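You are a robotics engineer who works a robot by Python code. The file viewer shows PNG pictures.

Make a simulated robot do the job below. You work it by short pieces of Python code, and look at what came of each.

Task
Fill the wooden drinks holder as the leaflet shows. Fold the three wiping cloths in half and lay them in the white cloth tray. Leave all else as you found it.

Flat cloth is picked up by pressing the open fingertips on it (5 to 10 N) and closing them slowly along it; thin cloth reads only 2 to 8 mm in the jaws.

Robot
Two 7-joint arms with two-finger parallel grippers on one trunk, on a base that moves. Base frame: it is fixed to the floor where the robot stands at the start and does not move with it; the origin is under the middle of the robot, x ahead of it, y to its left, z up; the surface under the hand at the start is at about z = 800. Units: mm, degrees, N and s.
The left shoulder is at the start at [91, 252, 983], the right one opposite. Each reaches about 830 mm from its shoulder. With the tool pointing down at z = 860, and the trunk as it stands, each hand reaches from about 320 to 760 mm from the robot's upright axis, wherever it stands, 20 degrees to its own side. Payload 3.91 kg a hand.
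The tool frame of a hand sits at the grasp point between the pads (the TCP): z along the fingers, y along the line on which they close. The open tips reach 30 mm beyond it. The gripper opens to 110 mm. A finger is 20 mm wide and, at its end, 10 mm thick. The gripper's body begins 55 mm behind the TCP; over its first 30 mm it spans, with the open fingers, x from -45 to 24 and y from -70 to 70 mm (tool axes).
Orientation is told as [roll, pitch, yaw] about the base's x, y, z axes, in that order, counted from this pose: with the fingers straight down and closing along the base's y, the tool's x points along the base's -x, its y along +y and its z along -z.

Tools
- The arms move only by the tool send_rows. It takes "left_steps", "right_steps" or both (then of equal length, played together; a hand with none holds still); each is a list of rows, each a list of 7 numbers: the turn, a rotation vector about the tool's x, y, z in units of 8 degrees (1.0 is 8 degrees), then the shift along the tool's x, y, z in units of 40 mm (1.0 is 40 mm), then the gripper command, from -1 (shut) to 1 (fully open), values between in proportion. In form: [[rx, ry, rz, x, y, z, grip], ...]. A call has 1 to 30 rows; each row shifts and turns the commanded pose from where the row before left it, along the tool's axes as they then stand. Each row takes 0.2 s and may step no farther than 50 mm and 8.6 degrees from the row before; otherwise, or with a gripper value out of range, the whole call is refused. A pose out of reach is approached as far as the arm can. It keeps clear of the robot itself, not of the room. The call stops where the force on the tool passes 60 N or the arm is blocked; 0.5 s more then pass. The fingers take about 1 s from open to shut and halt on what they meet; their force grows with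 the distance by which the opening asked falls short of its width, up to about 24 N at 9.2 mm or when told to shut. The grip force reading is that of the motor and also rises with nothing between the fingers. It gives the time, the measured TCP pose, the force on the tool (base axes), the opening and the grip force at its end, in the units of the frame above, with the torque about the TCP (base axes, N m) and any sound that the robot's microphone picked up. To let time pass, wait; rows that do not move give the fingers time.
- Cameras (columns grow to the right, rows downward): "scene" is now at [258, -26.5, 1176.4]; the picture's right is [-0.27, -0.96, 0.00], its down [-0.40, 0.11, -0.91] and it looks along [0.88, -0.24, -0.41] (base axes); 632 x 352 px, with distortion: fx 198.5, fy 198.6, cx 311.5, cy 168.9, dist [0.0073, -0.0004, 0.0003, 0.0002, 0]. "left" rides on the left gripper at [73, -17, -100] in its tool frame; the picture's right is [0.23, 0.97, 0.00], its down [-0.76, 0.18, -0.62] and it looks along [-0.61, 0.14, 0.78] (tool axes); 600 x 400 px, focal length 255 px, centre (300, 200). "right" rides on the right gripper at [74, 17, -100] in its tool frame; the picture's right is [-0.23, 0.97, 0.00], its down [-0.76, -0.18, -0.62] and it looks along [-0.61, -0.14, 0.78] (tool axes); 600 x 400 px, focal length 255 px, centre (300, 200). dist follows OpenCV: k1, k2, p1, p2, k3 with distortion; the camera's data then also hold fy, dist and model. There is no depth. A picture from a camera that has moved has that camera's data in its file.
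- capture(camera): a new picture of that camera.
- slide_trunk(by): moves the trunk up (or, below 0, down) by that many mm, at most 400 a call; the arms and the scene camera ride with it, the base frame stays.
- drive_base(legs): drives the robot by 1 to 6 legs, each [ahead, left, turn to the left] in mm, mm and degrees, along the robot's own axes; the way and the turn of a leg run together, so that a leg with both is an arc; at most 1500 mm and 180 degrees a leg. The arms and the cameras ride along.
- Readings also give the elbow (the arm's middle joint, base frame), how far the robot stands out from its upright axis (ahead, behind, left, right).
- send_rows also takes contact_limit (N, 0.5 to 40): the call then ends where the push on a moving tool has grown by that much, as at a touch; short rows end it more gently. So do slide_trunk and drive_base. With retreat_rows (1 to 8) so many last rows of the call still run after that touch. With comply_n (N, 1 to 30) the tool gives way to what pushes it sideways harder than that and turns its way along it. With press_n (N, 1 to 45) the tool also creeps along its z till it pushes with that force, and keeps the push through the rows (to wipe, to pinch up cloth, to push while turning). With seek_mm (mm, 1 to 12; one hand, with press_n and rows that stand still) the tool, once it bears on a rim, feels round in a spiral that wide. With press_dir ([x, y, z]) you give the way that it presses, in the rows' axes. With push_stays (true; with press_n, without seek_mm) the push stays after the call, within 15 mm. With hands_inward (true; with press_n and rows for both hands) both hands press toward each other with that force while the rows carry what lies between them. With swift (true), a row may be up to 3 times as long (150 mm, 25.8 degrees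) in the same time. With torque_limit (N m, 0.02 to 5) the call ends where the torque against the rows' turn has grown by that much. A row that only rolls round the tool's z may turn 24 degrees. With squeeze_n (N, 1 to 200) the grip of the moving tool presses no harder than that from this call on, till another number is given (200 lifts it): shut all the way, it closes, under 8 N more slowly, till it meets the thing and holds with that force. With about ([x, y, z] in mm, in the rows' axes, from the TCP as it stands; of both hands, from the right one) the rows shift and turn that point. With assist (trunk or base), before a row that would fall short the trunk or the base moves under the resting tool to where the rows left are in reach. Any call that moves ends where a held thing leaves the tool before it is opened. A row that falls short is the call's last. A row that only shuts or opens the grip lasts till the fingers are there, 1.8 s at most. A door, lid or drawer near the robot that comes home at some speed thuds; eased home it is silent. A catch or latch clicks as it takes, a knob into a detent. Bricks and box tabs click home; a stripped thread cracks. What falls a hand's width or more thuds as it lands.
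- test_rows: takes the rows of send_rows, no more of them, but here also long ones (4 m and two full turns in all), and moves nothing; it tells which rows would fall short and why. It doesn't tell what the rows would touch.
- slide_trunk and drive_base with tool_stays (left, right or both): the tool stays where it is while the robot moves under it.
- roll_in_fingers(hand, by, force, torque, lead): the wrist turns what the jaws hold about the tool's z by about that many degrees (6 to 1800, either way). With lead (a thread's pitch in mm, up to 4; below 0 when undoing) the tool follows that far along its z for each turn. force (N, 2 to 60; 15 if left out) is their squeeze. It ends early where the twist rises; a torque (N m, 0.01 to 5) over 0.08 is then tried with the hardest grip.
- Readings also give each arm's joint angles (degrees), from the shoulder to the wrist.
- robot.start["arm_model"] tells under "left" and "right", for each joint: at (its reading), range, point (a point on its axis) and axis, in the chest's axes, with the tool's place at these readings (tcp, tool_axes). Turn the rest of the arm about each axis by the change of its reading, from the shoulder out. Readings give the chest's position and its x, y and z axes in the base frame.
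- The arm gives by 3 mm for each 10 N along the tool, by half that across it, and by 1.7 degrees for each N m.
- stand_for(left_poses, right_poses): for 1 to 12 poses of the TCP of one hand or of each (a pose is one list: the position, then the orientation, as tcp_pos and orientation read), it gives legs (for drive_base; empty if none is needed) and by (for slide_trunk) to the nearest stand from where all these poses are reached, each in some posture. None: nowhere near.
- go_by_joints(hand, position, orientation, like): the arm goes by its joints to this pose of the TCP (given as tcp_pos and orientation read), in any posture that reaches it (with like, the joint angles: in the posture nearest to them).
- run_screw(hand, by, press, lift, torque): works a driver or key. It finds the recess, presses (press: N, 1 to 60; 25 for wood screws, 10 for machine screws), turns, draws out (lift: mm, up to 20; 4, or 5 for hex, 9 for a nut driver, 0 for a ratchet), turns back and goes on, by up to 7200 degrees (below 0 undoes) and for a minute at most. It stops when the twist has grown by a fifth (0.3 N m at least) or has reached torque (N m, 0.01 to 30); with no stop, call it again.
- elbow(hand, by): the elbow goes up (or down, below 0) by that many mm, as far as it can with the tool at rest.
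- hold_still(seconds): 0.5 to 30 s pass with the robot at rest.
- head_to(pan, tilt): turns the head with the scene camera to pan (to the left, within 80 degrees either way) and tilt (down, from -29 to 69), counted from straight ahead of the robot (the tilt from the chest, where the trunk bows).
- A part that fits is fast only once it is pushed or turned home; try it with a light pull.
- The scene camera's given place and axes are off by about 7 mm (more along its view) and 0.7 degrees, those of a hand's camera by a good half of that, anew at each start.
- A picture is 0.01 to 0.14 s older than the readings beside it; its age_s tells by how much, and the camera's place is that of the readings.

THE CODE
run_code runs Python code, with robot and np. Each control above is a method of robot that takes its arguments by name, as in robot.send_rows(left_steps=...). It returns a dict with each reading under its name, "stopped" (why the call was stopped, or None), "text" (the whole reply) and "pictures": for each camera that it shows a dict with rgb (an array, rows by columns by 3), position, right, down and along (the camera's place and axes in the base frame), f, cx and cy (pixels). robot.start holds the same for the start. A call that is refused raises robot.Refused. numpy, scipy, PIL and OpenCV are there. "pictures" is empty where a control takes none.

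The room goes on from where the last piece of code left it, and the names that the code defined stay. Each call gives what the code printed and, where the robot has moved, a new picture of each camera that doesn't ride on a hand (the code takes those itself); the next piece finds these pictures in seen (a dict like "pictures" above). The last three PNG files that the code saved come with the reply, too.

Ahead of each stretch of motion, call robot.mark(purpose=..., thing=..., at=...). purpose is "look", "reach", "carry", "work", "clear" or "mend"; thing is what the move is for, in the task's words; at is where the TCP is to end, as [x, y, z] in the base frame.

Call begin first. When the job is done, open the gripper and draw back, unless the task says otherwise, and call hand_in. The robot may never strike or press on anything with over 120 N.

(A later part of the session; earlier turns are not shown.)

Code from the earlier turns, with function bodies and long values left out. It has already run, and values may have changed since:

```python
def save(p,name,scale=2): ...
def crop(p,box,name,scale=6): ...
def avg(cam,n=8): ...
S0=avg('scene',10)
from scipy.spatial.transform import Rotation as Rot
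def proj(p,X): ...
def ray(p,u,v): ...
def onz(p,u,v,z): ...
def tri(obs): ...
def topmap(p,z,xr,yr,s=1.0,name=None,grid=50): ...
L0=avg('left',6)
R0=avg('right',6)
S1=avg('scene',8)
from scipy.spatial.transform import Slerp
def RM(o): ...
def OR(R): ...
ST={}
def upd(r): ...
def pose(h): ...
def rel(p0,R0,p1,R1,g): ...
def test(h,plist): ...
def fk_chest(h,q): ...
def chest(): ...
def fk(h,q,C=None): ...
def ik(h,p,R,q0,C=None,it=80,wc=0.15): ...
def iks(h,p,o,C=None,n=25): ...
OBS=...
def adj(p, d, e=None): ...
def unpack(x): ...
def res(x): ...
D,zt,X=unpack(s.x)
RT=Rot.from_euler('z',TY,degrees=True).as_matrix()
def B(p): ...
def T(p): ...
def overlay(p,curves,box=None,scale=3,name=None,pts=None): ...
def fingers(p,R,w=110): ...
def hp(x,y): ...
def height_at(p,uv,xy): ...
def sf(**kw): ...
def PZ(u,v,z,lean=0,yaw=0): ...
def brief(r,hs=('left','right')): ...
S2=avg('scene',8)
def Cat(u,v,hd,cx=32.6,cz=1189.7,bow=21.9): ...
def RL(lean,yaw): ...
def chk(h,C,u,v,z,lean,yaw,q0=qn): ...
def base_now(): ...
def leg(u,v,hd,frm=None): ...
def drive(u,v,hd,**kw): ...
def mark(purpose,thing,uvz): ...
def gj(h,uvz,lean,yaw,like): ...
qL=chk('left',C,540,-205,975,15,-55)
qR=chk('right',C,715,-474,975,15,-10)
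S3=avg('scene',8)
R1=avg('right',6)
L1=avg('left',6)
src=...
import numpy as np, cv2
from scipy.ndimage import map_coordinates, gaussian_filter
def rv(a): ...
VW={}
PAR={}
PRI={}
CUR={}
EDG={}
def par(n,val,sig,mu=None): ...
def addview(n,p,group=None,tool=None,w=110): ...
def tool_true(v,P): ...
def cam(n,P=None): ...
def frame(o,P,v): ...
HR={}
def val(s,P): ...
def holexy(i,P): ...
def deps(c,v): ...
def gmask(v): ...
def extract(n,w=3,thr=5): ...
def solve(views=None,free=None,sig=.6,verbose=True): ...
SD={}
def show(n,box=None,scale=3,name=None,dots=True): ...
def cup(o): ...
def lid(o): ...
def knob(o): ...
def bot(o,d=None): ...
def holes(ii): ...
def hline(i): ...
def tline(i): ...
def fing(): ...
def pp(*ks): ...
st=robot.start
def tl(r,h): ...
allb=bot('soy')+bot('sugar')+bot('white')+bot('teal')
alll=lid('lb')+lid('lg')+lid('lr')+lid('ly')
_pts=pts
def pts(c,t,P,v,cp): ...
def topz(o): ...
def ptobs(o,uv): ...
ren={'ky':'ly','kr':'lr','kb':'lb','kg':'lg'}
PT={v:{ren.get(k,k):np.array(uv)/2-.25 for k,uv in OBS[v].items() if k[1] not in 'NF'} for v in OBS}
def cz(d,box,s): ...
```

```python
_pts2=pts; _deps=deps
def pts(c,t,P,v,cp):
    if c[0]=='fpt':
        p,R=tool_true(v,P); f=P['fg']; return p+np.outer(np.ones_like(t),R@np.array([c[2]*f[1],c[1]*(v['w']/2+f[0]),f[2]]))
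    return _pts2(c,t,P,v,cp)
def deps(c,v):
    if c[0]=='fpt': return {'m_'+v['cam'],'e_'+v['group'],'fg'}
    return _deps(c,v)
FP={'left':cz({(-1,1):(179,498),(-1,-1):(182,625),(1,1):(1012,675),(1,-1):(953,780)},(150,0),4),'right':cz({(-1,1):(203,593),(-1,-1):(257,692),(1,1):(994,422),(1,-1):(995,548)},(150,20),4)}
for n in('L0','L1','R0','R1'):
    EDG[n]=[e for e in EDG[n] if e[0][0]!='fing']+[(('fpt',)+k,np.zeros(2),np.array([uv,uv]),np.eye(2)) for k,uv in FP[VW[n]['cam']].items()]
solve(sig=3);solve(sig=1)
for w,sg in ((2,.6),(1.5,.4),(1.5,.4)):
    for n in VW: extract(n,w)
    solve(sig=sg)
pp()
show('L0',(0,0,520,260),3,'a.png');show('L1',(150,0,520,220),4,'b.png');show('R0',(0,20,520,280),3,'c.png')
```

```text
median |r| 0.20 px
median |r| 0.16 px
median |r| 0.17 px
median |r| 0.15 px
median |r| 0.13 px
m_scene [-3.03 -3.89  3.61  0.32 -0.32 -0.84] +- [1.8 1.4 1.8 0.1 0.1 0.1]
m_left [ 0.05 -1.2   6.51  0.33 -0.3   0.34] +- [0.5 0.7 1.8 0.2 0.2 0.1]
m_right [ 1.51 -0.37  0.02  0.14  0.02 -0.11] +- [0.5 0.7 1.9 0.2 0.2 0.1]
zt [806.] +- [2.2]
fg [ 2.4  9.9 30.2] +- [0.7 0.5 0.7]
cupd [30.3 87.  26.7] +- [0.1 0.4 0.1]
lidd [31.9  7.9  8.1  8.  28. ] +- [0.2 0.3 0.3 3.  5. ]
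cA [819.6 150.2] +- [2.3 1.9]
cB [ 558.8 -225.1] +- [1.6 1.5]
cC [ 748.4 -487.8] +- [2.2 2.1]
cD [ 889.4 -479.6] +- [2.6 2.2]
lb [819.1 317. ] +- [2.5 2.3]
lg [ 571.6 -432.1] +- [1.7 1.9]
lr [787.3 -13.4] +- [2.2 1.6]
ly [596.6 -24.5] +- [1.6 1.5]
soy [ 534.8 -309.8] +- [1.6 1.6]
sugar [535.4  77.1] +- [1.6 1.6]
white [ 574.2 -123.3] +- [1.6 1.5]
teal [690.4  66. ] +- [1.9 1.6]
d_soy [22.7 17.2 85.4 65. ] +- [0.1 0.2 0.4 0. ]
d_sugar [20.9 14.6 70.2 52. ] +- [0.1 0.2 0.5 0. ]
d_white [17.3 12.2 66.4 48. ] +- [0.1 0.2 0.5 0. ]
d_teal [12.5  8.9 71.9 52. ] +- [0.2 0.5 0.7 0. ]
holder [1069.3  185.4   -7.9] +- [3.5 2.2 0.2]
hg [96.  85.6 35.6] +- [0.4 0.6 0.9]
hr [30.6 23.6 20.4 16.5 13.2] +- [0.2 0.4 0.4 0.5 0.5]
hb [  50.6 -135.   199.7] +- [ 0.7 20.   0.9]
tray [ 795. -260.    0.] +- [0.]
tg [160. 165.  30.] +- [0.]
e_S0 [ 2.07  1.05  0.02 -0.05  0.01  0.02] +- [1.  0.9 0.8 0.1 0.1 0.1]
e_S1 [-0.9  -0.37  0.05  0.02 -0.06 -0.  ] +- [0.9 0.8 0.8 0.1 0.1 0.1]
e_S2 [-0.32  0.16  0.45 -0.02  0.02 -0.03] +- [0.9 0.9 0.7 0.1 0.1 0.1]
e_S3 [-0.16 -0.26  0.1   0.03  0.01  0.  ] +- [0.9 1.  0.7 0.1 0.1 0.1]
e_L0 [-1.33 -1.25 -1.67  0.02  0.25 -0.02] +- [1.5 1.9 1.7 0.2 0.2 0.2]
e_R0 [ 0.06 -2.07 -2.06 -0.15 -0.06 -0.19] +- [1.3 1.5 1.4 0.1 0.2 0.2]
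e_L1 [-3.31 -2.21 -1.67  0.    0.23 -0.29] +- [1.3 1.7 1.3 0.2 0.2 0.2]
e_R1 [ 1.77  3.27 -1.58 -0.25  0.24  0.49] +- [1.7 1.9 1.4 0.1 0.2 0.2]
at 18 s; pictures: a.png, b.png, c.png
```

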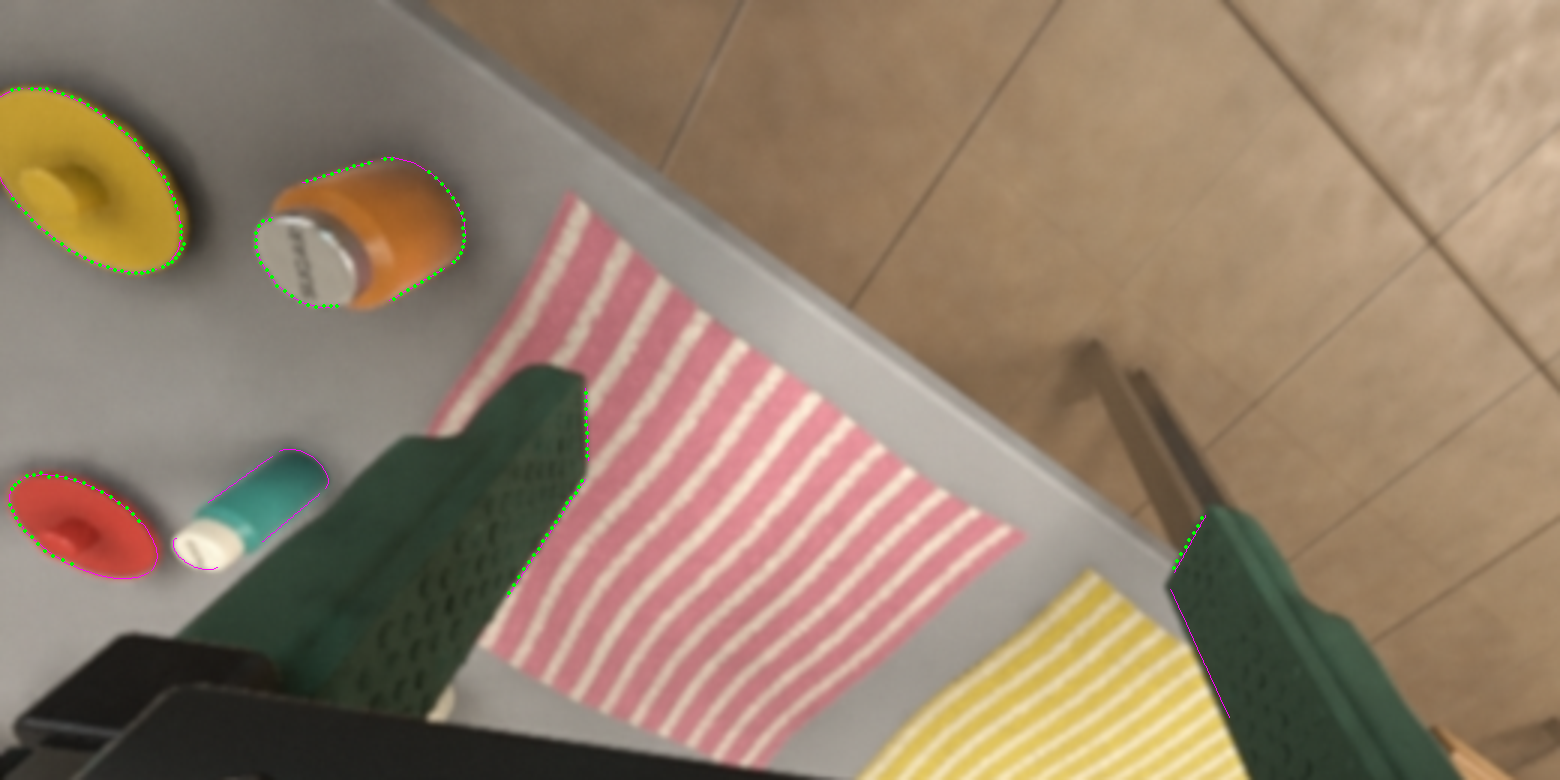

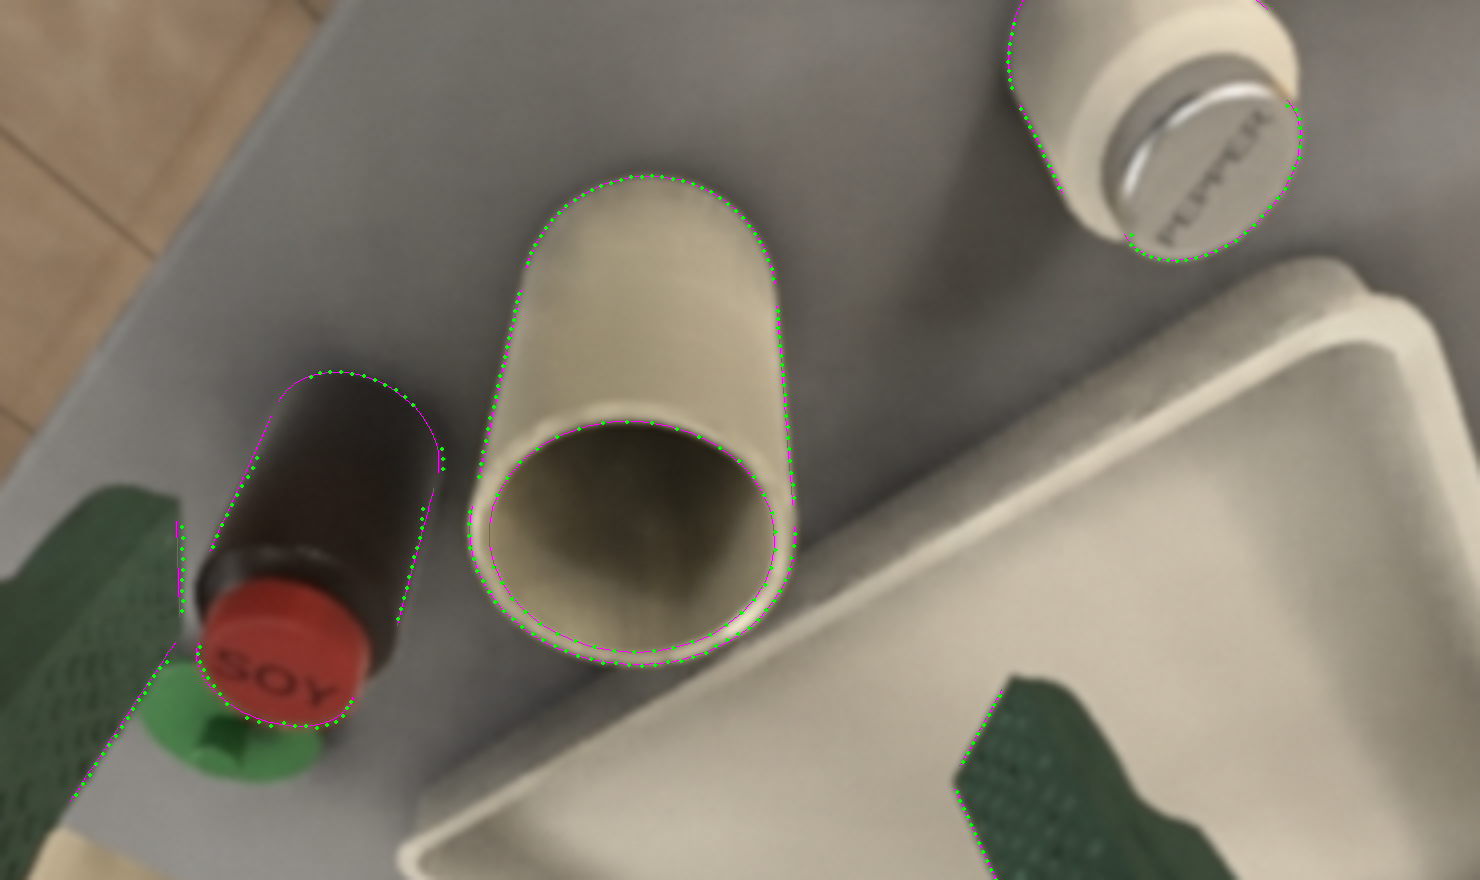

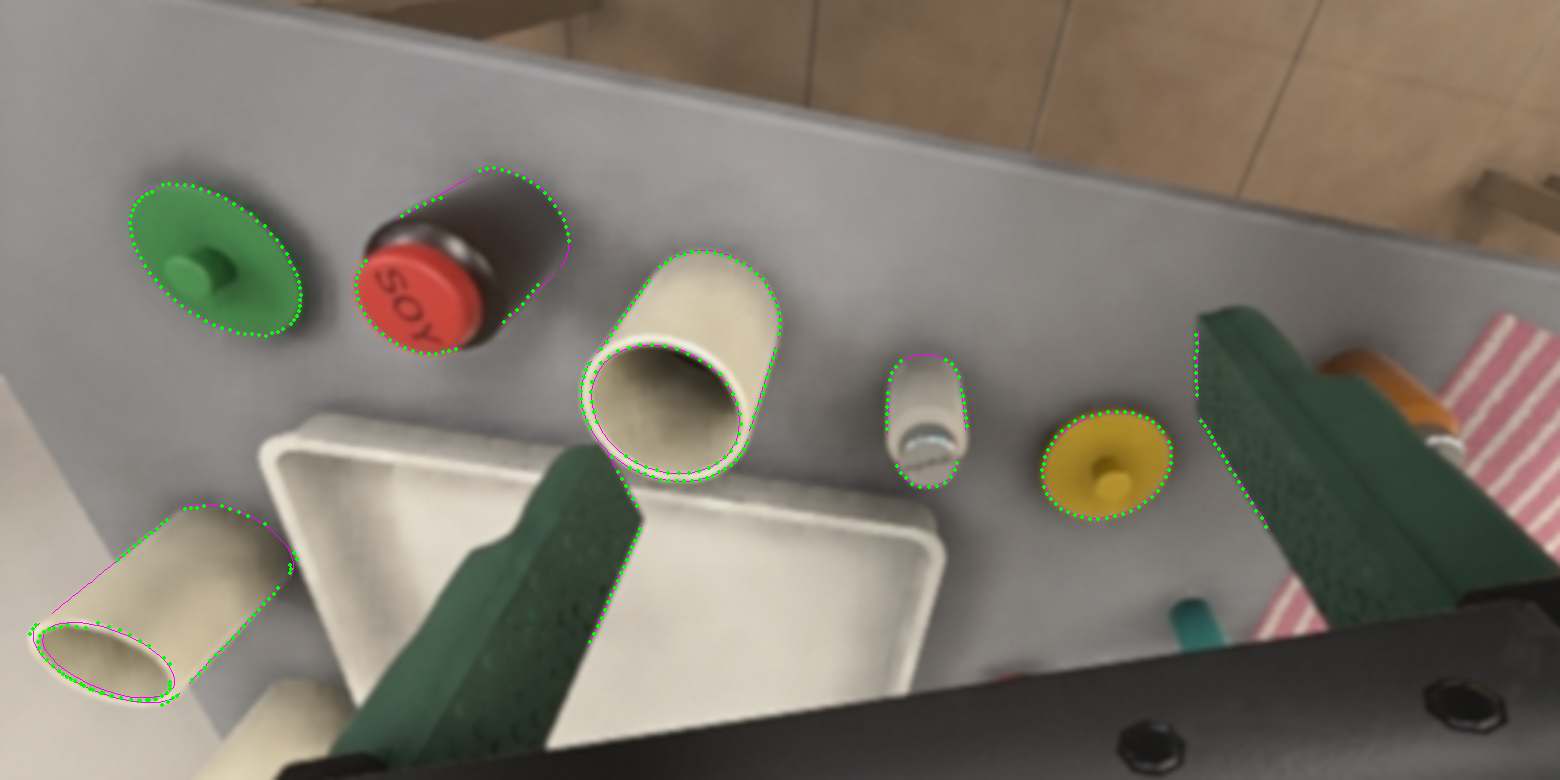

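```python
from scipy.interpolate import PchipInterpolator
GR={'left':1.,'right':1.}
def G(w): return float(np.clip(2*w/110-1,-1,1))
def tp(h):
    p,R=pose(h); return RT.T@p,RT.T@R
def RTl(lean,yaw,roll=0): return RM([roll,-lean,yaw])
def path(h,wps):
    # wps: list of (pos, R or None, grip or None), table frame, told coordinates
    p,R=tp(h); Ps=[p];Rs=[R];gs=[GR[h]]
    for w in wps:
        Ps.append(np.array(w[0],float)); Rs.append(Rs[-1] if len(w)<2 or w[1] is None else w[1]); gs.append(gs[-1] if len(w)<3 or w[2] is None else w[2])
    d=[max(np.linalg.norm(Ps[i+1]-Ps[i]),np.degrees(Rot.from_matrix(Rs[i].T@Rs[i+1]).magnitude())*5.6,1e-2) for i in range(len(wps))]
    s=np.r_[0,np.cumsum(d)]
    fp=PchipInterpolator(s,np.array(Ps)) if len(s)>2 else (lambda x:Ps[0]+(Ps[1]-Ps[0])*x/s[1])
    sl=Slerp(s,Rot.from_matrix(np.array(Rs)))
    return s[-1],(lambda x:(fp(x*s[-1]),sl(min(x*s[-1],s[-1])).as_matrix(),float(np.interp(x*s[-1],s,gs))))
def prof(N,ease):
    w=np.ones(N)
    if ease and N>=3:
        w[0]=.55; w[-1]=.35; w[-2]=min(w[-2],.75)
    return np.cumsum(w)/w.sum()
def mkrows(plan,step=42,ease=True,N=None):
    F={h:path(h,w) for h,w in plan.items()}; L=max(f[0] for f in F.values())
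    n=N or max(1,int(np.ceil(L/step+(1.3 if ease and L>step*1.5 else 0))))
    while True:
        out={}; ok=True
        for h,(l,f) in F.items():
            p,R=tp(h); rows=[]
            for x in prof(n,ease):
                q,R1,g=f(x); rows.append([float(a) for a in rel(p,R,q,R1,g)]); p,R=q,R1
            A=np.array(rows); out[h]=rows
            if np.linalg.norm(A[:,3:6],axis=1).max()*40>49 or np.linalg.norm(A[:,:3],axis=1).max()*8>8.5: ok=False
        if ok: return out
        n+=1
def send(rows,quiet=False,**kw):
    r=robot.send_rows(**{h+'_steps':v for h,v in rows.items()},**kw)
    for h,v in rows.items(): GR[h]=v[-1][6]
    return upd(r) if quiet else brief(r,tuple(rows))
def move(step=42,ease=True,check=True,N=None,tail=None,**kw):
    plan={h:kw.pop(h) for h in('left','right') if h in kw}
    rows=mkrows(plan,step,ease,N)
    if tail:
        for h in rows: rows[h]+=[[0]*6+[tail.get(h,rows[h][-1][6])]]
    n=len(next(iter(rows.values()))); assert n<=30,n
    if check:
        t=robot.test_rows(**{h+'_steps':v for h,v in rows.items()})
        if 'short' in t['text'] and 'row ' in t['text']: raise RuntimeError(t['text'])
    return send(rows,**kw)
def grip(n=1,**kw):
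    plan={h:kw.pop(h) for h in('left','right') if h in kw}
    return send({h:[[0]*6+[g]]*n for h,g in plan.items()},**kw)
VN=[0]
def snap(h,name,group=None,curves=None):
    p=avg(h,6); p['cam']=h
    if h=='scene': addview(name,p)
    else: addview(name,p,group,pose(h),ST[h+'_gripper_width'])
    CUR[name]=curves or []; return p
def told(group,p,R):
    e=PAR['e_'+group]; return np.array(p)-e[:3],rv(-e[3:])@R
def grasp_pose(o,h_tcp,lean,yaw,group,ahead=10):
    R=RTl(lean,yaw); p=np.r_[PAR[o][:2],PAR['zt'][0]+h_tcp]; p[:2]-=(R[:,2]*ahead)[:2]; return told(group,p,R)
gl=grasp_pose('cB',75,15,-55,'L1'); gr=grasp_pose('cC',75,15,-10,'R1'); print(gl[0],gr[0])
print(robot.test_rows(**{h+'_steps':v for h,v in mkrows(dict(left=[gl],right=[gr])).items()})['text'])
```

```text
[ 560.5941973  -220.80764082  882.69245929] [ 744.0760759  -490.62672793  882.59529653]
every row is in reach
at 18 s; pictures: scene
```

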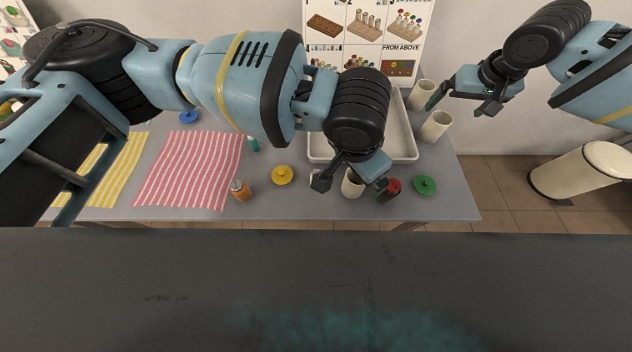

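```python
mark('reach','two cups',gl[0])
move(left=[(gl[0]-gl[1][:,2]*48,gl[1],G(80)),(gl[0],gl[1],G(80))],right=[(gr[0]-gr[1][:,2]*48,gr[1],G(80)),(gr[0],gr[1],G(80))],step=28)
def cupn(o): return [('arc',o,('cupd',2),('cupd',1),'near'),('arc',o,('cupd',0),0.,'near'),('side',o,('cupd',0),0.,('cupd',1),1),('side',o,('cupd',0),0.,('cupd',1),-1)]
snap('left','L2','L1',cup('cB')+fing()); snap('right','R2','R1',cup('cC')+cup('cD')+fing())
show('L2',None,2,'a.png');show('R2',None,2,'b.png')
```

```text
t=19.2 stopped=None
 left T[ 560.3 -220.8  882.8] o[  0.4 -15.2 -55. ] F[-0.1  0.1  0. ] M[-0.   -0.02  0.01] w=80.4 gf=0.0 q=[100   3 -99 100  66 -72  46]
 right T[ 743.3 -489.9  883. ] o[  0.  -15.1 -10.5] F[0.  0.2 0.7] M[-0.03  0.02  0.  ] w=80.4 gf=0.1 q=[ 92  55 -81  89  68 -72  47]
 base T[ 173. -117.] hd 0.0
 left joints allow a turn about the tool's z of: [220.0, -160.0]
 right joints allow a turn about the tool's z of: [130.0, -220.0]
at 19 s; pictures: scene, a.png, b.png
```

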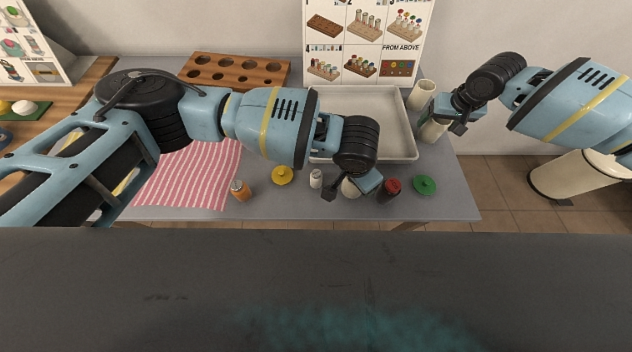

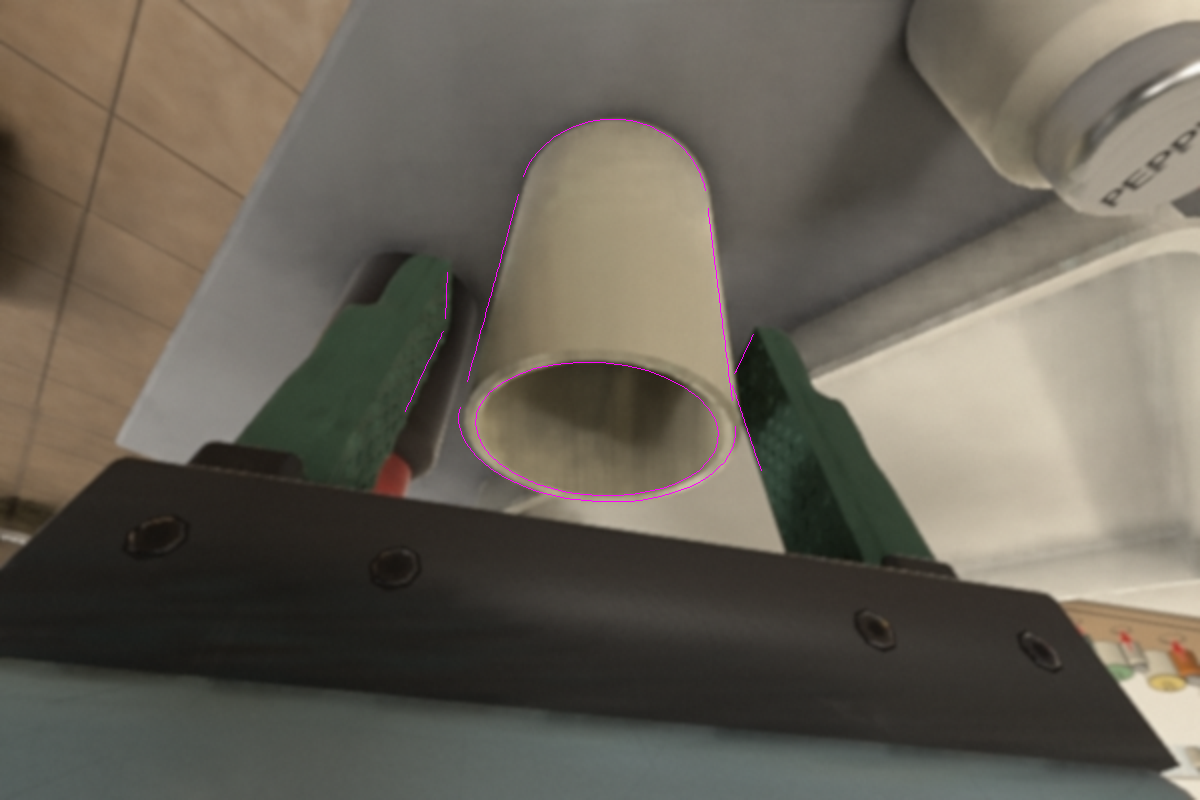

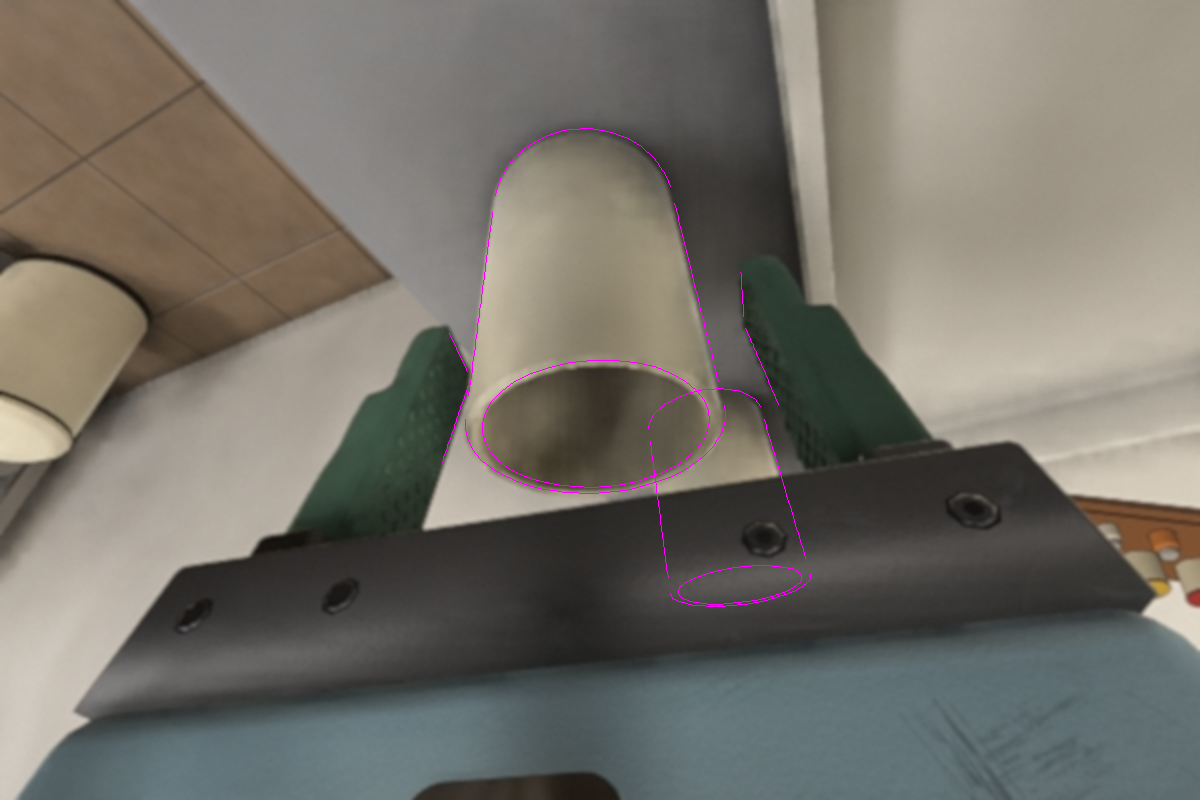

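```python
CUR['R2']=cup('cC')+fing()
for w,sg in ((4,1.5),(3,1),(2,.6),(1.5,.4)):
    for n in ('L2','R2'): extract(n,w)
    solve(sig=sg)
pp('m_left','m_right','zt','fg','cupd','cB','cC','e_L1','e_R1')
def inhand(o,n):
    p,R=tool_true(VW[n],PAR); c,Rc=frame(o,PAR,VW[n]); return R.T@(c-p),R.T@Rc
print(inhand('cB','L2')[0],inhand('cC','R2')[0])
grip(left=-1,right=-1,squeeze_n=16)
snap('left','L3','L1');snap('right','R3','R1')
def hold(H,o,n):
    a,Rr=inhand(o,n); HR[H]=Rr; a[1]=0; par(H,np.r_[a,0,0],[3,3,3,2,2])
hold('HB','cB','L2'); hold('HC','cC','R2')
CUR['L3']=cupn('HB');CUR['R3']=cupn('HC')
for w,sg in ((4,1.5),(2,.6),(1.5,.4)):
    for n in ('L3','R3'): extract(n,w)
    solve(['L3','R3'],['HB','HC'],sig=sg)
pp('HB','HC')
show('L3',(150,0,450,300),3,'a.png');show('R3',(150,0,450,300),3,'b.png')
```

```text
median |r| 0.20 px
median |r| 0.19 px
median |r| 0.17 px
median |r| 0.16 px
m_left [-0.84 -1.44 11.1   0.29 -0.06  0.09] +- [0.4 0.7 0.7 0.2 0.1 0.1]
m_right [ 1.44 -0.89  5.42 -0.    0.02 -0.01] +- [0.4 0.7 0.7 0.2 0.1 0.1]
zt [804.7] +- [1.4]
fg [ 0.2  9.6 29.6] +- [0.1 0.5 0.7]
cupd [30.2 86.7 26.8] +- [0.1 0.2 0.1]
cB [ 561.  -225.3] +- [1.3 1.5]
cC [ 750.9 -487.1] +- [1.6 1.6]
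e_L1 [-4.05 -0.64 -0.63  0.35 -0.07 -0.19] +- [1.2 1.5 1.3 0.2 0.1 0.2]
e_R1 [-0.31  6.42 -0.4  -0.57  0.01  0.28] +- [1.5 1.6 1.3 0.1 0.2 0.2]
[14.30006376  0.7703906  76.38896682] [12.29419914 -1.33656167 77.40706623]
t=20.5 stopped=None
 left T[ 561.2 -220.8  882.8] o[  0.3 -15.2 -55. ] F[ 0.2 -0.   0. ] M[0.03 0.   0.  ] w=59.6 gf=14.3 q=[100   3 -99 100  66 -72  46]
 right T[ 743.1 -490.   882.8] o[  0.  -15.1 -10.6] F[-0.1  0.1  0.7] M[-0.04  0.   -0.01] w=58.8 gf=14.5 q=[ 92  55 -81  89  68 -72  47]
 base T[ 173. -117.] hd 0.0
 left_mean force: [-0.19, -0.1, 0.03]
 right_mean force: [-0.1, 0.06, 0.73]
 left joints allow a turn about the tool's z of: [220.0, -160.0]
 right joints allow a turn about the tool's z of: [130.0, -220.0]
median |r| 0.08 px
median |r| 0.09 px
median |r| 0.10 px
HB [14.8  0.1 76.2  0.5 -0.5] +- [0.1 0.1 0.3 0.1 0.1]
HC [11.8 -0.2 77.1 -0.5 -0.3] +- [0.1 0.1 0.3 0.1 0.1]
at 21 s; pictures: scene, a.png, b.png
```

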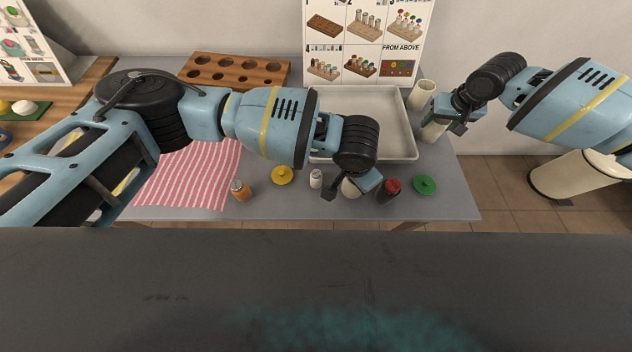

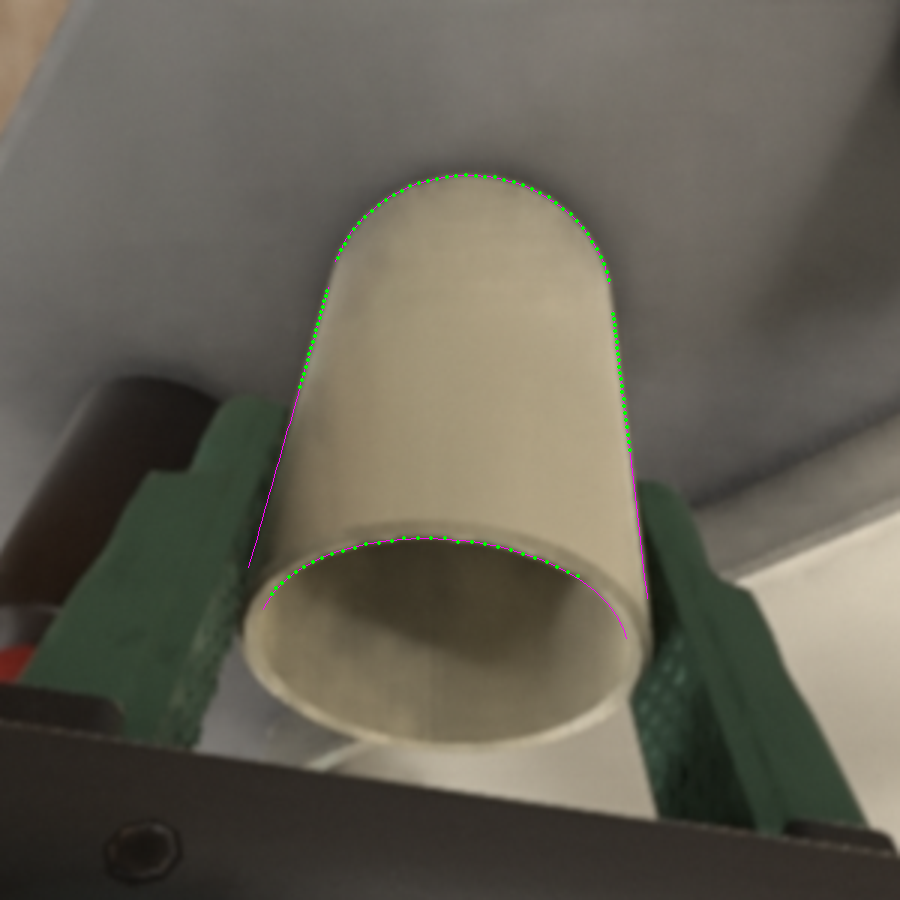

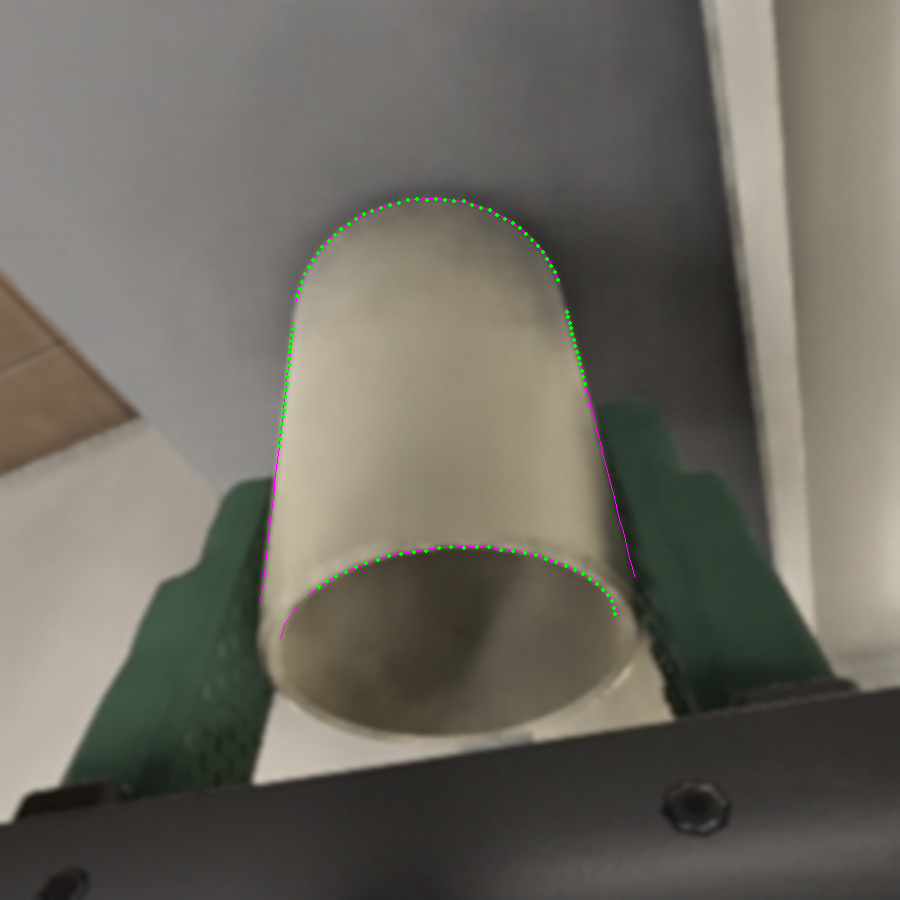

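```python
def holepos(i):
    o,R=frame('holder',PAR,None); return o+R@np.r_[holexy(i,PAR),PAR['hg'][2]]
def place_pose(H,target,lean,yaw,group=None):
    R0=RTl(lean,yaw); a=PAR[H]; ax=R0@HR[H]@rv([a[3],a[4],0])[:,2]
    c=np.cross(ax,[0,0,1]); R=Rot.from_rotvec(c).as_matrix()@R0; p=np.array(target)-R@a[:3]
    return told(group,p,R) if group else (p,R)
def bnow():
    x,y,hd=ST['robot x, y, heading']; return T([x,y,0])
HS=np.array([420,180,0.]); sh=HS-bnow()
pl=place_pose('HB',holepos(0)+[-10,0,75],15,-30); pr=place_pose('HC',holepos(2)+[-10,0,75],15,15)
l0=tp('left')[0]; r0=tp('right')[0]
mark('carry','two cups to the drinks holder',pl[0])
move(left=[(l0+[0,0,60],),(l0+[45,40,115],),(pl[0]-sh,pl[1])],right=[(r0+[0,0,60],),(r0+[0,45,115],),(pr[0]-sh,pr[1])])
drive(420,180,0)
snap('left','L4');snap('right','R4');snap('scene','S4')
CUR['L4']=cupn('HB')+holes(range(8))+[hline(1),hline(2),hline(3)];CUR['R4']=cupn('HC')+holes(range(8))+[hline(1),hline(2),hline(3)]
show('L4',None,2,'a.png');show('R4',None,2,'b.png')
```

```text
t=23.6 stopped=None
 left T[827.8  34.1 992.4] o[  0. -15. -30.] F[-0.3  0.3 -0.3] M[-0.04 -0.02  0.01] w=59.6 gf=14.4 q=[109  24 -86  67  83 -77  13]
 right T[ 798.  -161.5  993.8] o[  0.  -14.6  15.2] F[-0.8 -1.8  0. ] M[ 0.21 -0.12  0.08] w=58.8 gf=14.5 q=[106  12 -80  68  72 -85  40]
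 base T[ 173. -117.] hd 0.0
 left joints allow a turn about the tool's z of: [180.0, -160.0]
 right joints allow a turn about the tool's z of: [160.0, -210.0]
t=27.1 stopped=None
 left T[1076.9  331.9  992.1] o[  0. -15. -30.] F[-0.8 -0.6 -0.8] M[ 0.09 -0.1   0.03] w=59.6 gf=14.1 q=[109  24 -86  67  83 -77  13]
 right T[1048.6  136.9  993.6] o[  0.  -14.6  15.3] F[-0.7 -1.4 -0.2] M[ 0.16 -0.09  0.07] w=58.8 gf=14.3 q=[106  12 -80  68  72 -85  40]
 base T[423. 180.] hd -0.1
at 27 s; pictures: scene, a.png, b.png
```

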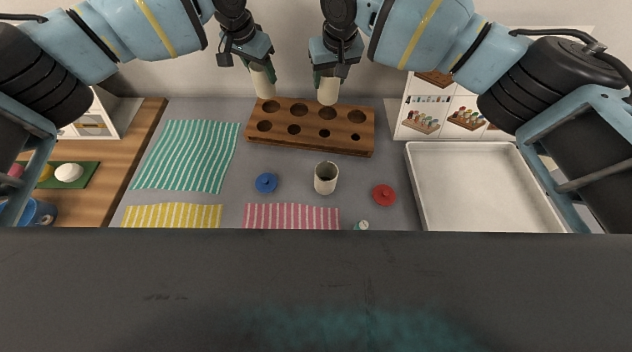

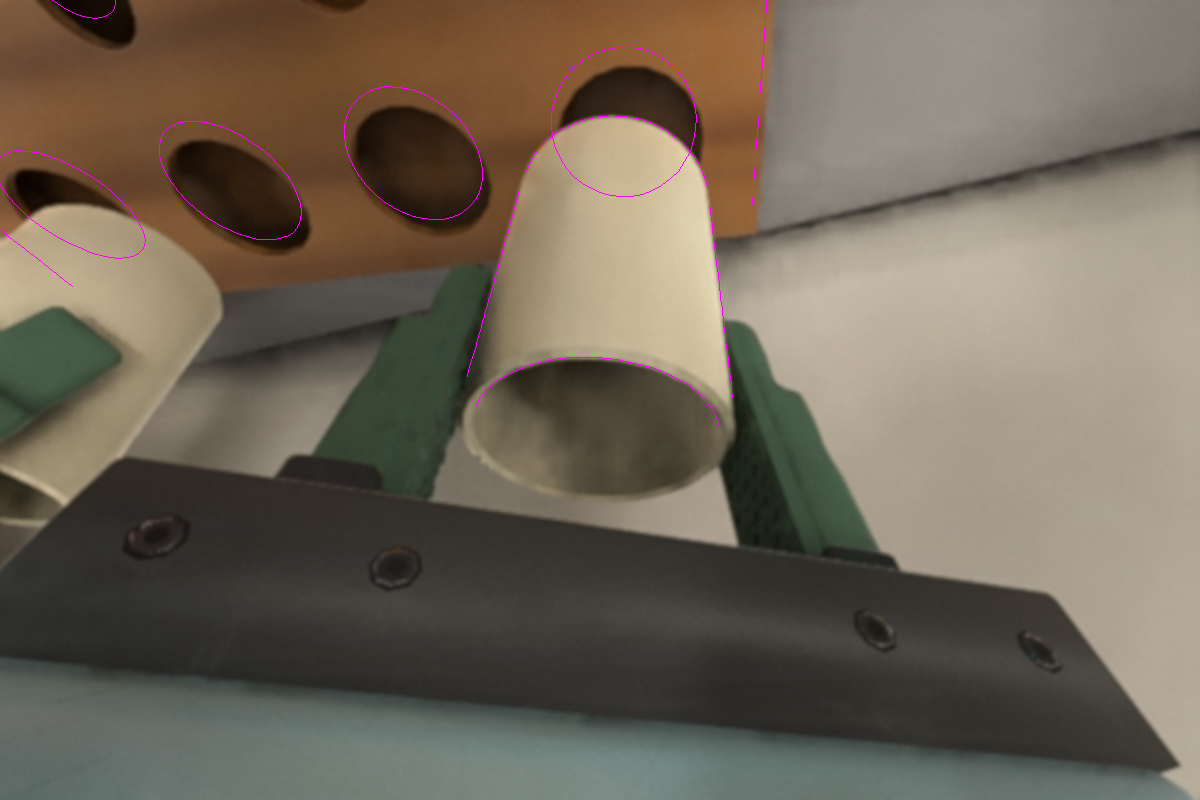

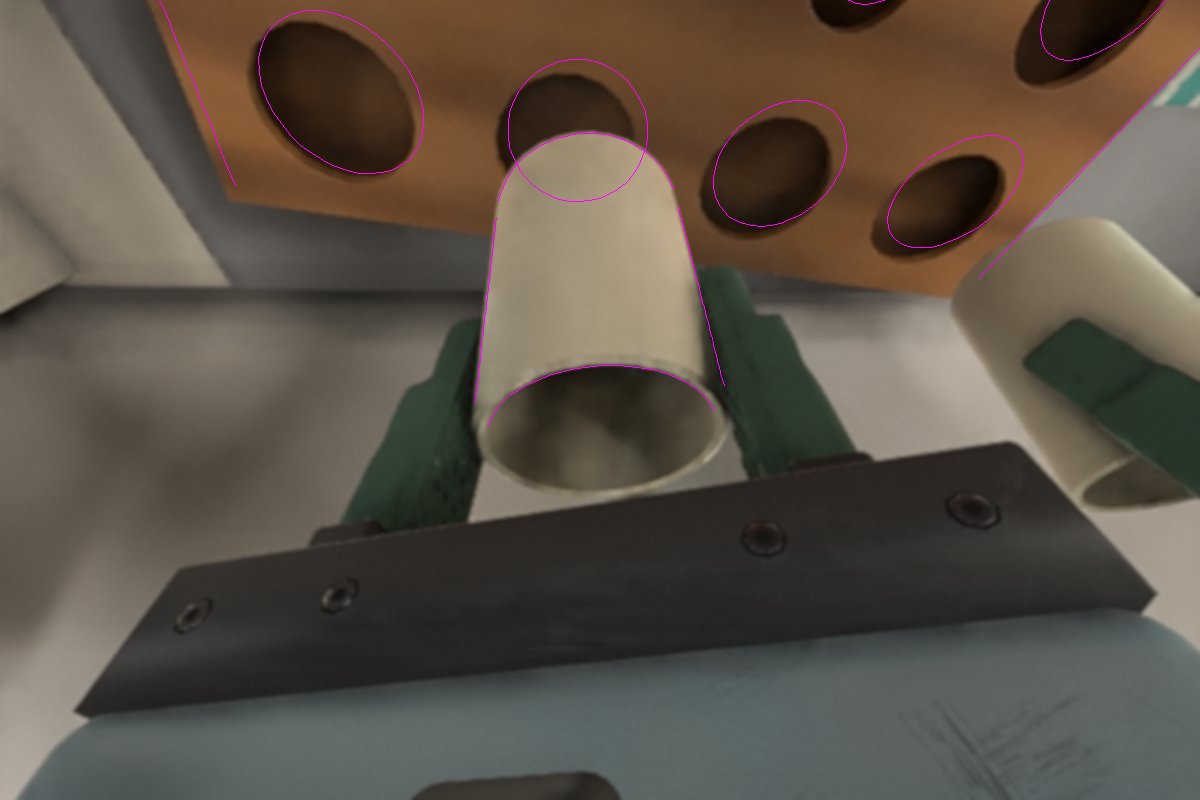

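```python
def solid_dims(o):
    k=KIND.get(o,o)
    if k[0]=='c': return PAR['cupd'][0],PAR['cupd'][1]
    if k[0]=='l': return PAR['lidd'][0],PAR['lidd'][2]
    return PAR['d_'+k][0],PAR['d_'+k][2]
KIND={'HB':'cB','HC':'cC'}
_extract=extract
def extract(n,w=3,thr=4):
    _extract(n,w,thr); v=VW[n]; cp=cam(n)['position']; out=[]
    for c,t,uv,nr in EDG[n]:
        ok=np.ones(len(t),bool)
        if c[0]!='fing':
            X=pts(c,t,PAR,v,cp); s=np.linspace(0.02,.7,70); Q=X[:,None]+s[None,:,None]*(cp-X)[:,None]
            for o in v.get('solids',[]):
                if o==c[1]: continue
                r,h=solid_dims(o); o0,R=frame(o,PAR,v); L=(Q-o0)@R
                ok&=~((np.hypot(L[...,0],L[...,1])<r+2)&(L[...,2]>-2)&(L[...,2]<h+2)).any(1)
        if ok.sum()>=3: out.append((c,t[ok],uv[ok],nr[ok]))
    EDG[n]=out
def fit(ns,free=None,ws=((4,1.5),(3,1),(2,.6),(1.5,.4)),views=None):
    for w,sg in ws:
        for n in ns: extract(n,w)
        solve(views or (None if free is None else ns),free,sig=sg,verbose=(w==ws[-1][0]))
VW['L4']['solids']=['HB'];VW['R4']['solids']=['HC']
VW['L4']['masks']=[[[0,105],[35,95],[80,105],[120,150],[40,270],[0,270]]]; VW['R4']['masks']=[[[470,145],[540,100],[600,130],[600,270],[530,260]]]
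def hline(i):
    def f(P):
        b=P['hb']; z=P['hg'][2]; c=np.array([[b[0],b[2],z],[b[0],-b[2],z],[b[1],-b[2],z],[b[1],b[2],z]])
        a,e=c[i],c[(i+1)%4]; return a+(e-a)*.03,e+(a-e)*.03
    return ('line','holder',f)
for n in('L4','R4'): CUR[n]=[c for c in CUR[n] if c[0]!='line']+[hline(0),hline(1),hline(3)]
CUR['S4']=cup('cA')+lid('lb')+lid('lr')+holes([1,3,4,5,6,7])+[hline(1),hline(3)]
EDG['L4']=[ptobs(o,np.array(uv)/2-.25) for o,uv in dict(h1=(421,168),h2=(238,194)).items()]
EDG['R4']=[ptobs(o,np.array(uv)/2-.25) for o,uv in dict(h3=(333,101),h1=(766,176),h0=(939,206)).items()]
solve(sig=3);solve(sig=1)
fit(['L4','R4','S4'])
pp('m_left','m_right','zt','cupd','holder','hg','hr','hb','HB','HC','e_L4','e_R4','e_S4')
show('L4',(0,0,450,200),3,'a.png');show('R4',(50,0,600,200),3,'b.png');show('S4',(200,70,420,220),5,'c.png')
```

```text
median |r| 0.20 px
median |r| 0.18 px
median |r| 0.17 px
m_left [-0.69 -1.35 11.1   0.34 -0.12  0.12] +- [0.4 0.6 0.6 0.2 0.1 0.1]
m_right [ 1.3  -0.91  5.4   0.02  0.07 -0.06] +- [0.4 0.6 0.6 0.2 0.1 0.1]
zt [805.1] +- [1.3]
cupd [30.3 86.8 26.8] +- [0.1 0.2 0.1]
holder [1073.4  184.2   -8. ] +- [1.5 1.4 0.1]
hg [96.  86.1 35.3] +- [0.2 0.3 0.6]
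hr [30.9 24.9 20.4 16.3 13.5] +- [0.1 0.2 0.2 0.2 0.3]
hb [  50.  -133.2  199.9] +- [ 0.2 19.9  0.4]
HB [14.8 -0.1 76.4  0.5 -0.4] +- [0.5 0.1 0.8 0.2 0.2]
HC [12.1 -0.4 77.4 -0.5 -0.1] +- [0.5 0.1 0.8 0.1 0.2]
e_L4 [-2.13 -2.55 -3.3   0.22  0.11 -0.38] +- [1.5 1.5 1.2 0.1 0.2 0.2]
e_R4 [-2.26  4.59 -0.84 -0.33 -0.02  0.65] +- [1.4 1.4 1.2 0.1 0.2 0.2]
e_S4 [ 0.11  0.58  0.51 -0.03  0.    0.06] +- [1.  1.  0.7 0.1 0.1 0.1]
at 27 s; pictures: a.png, b.png, c.png
```

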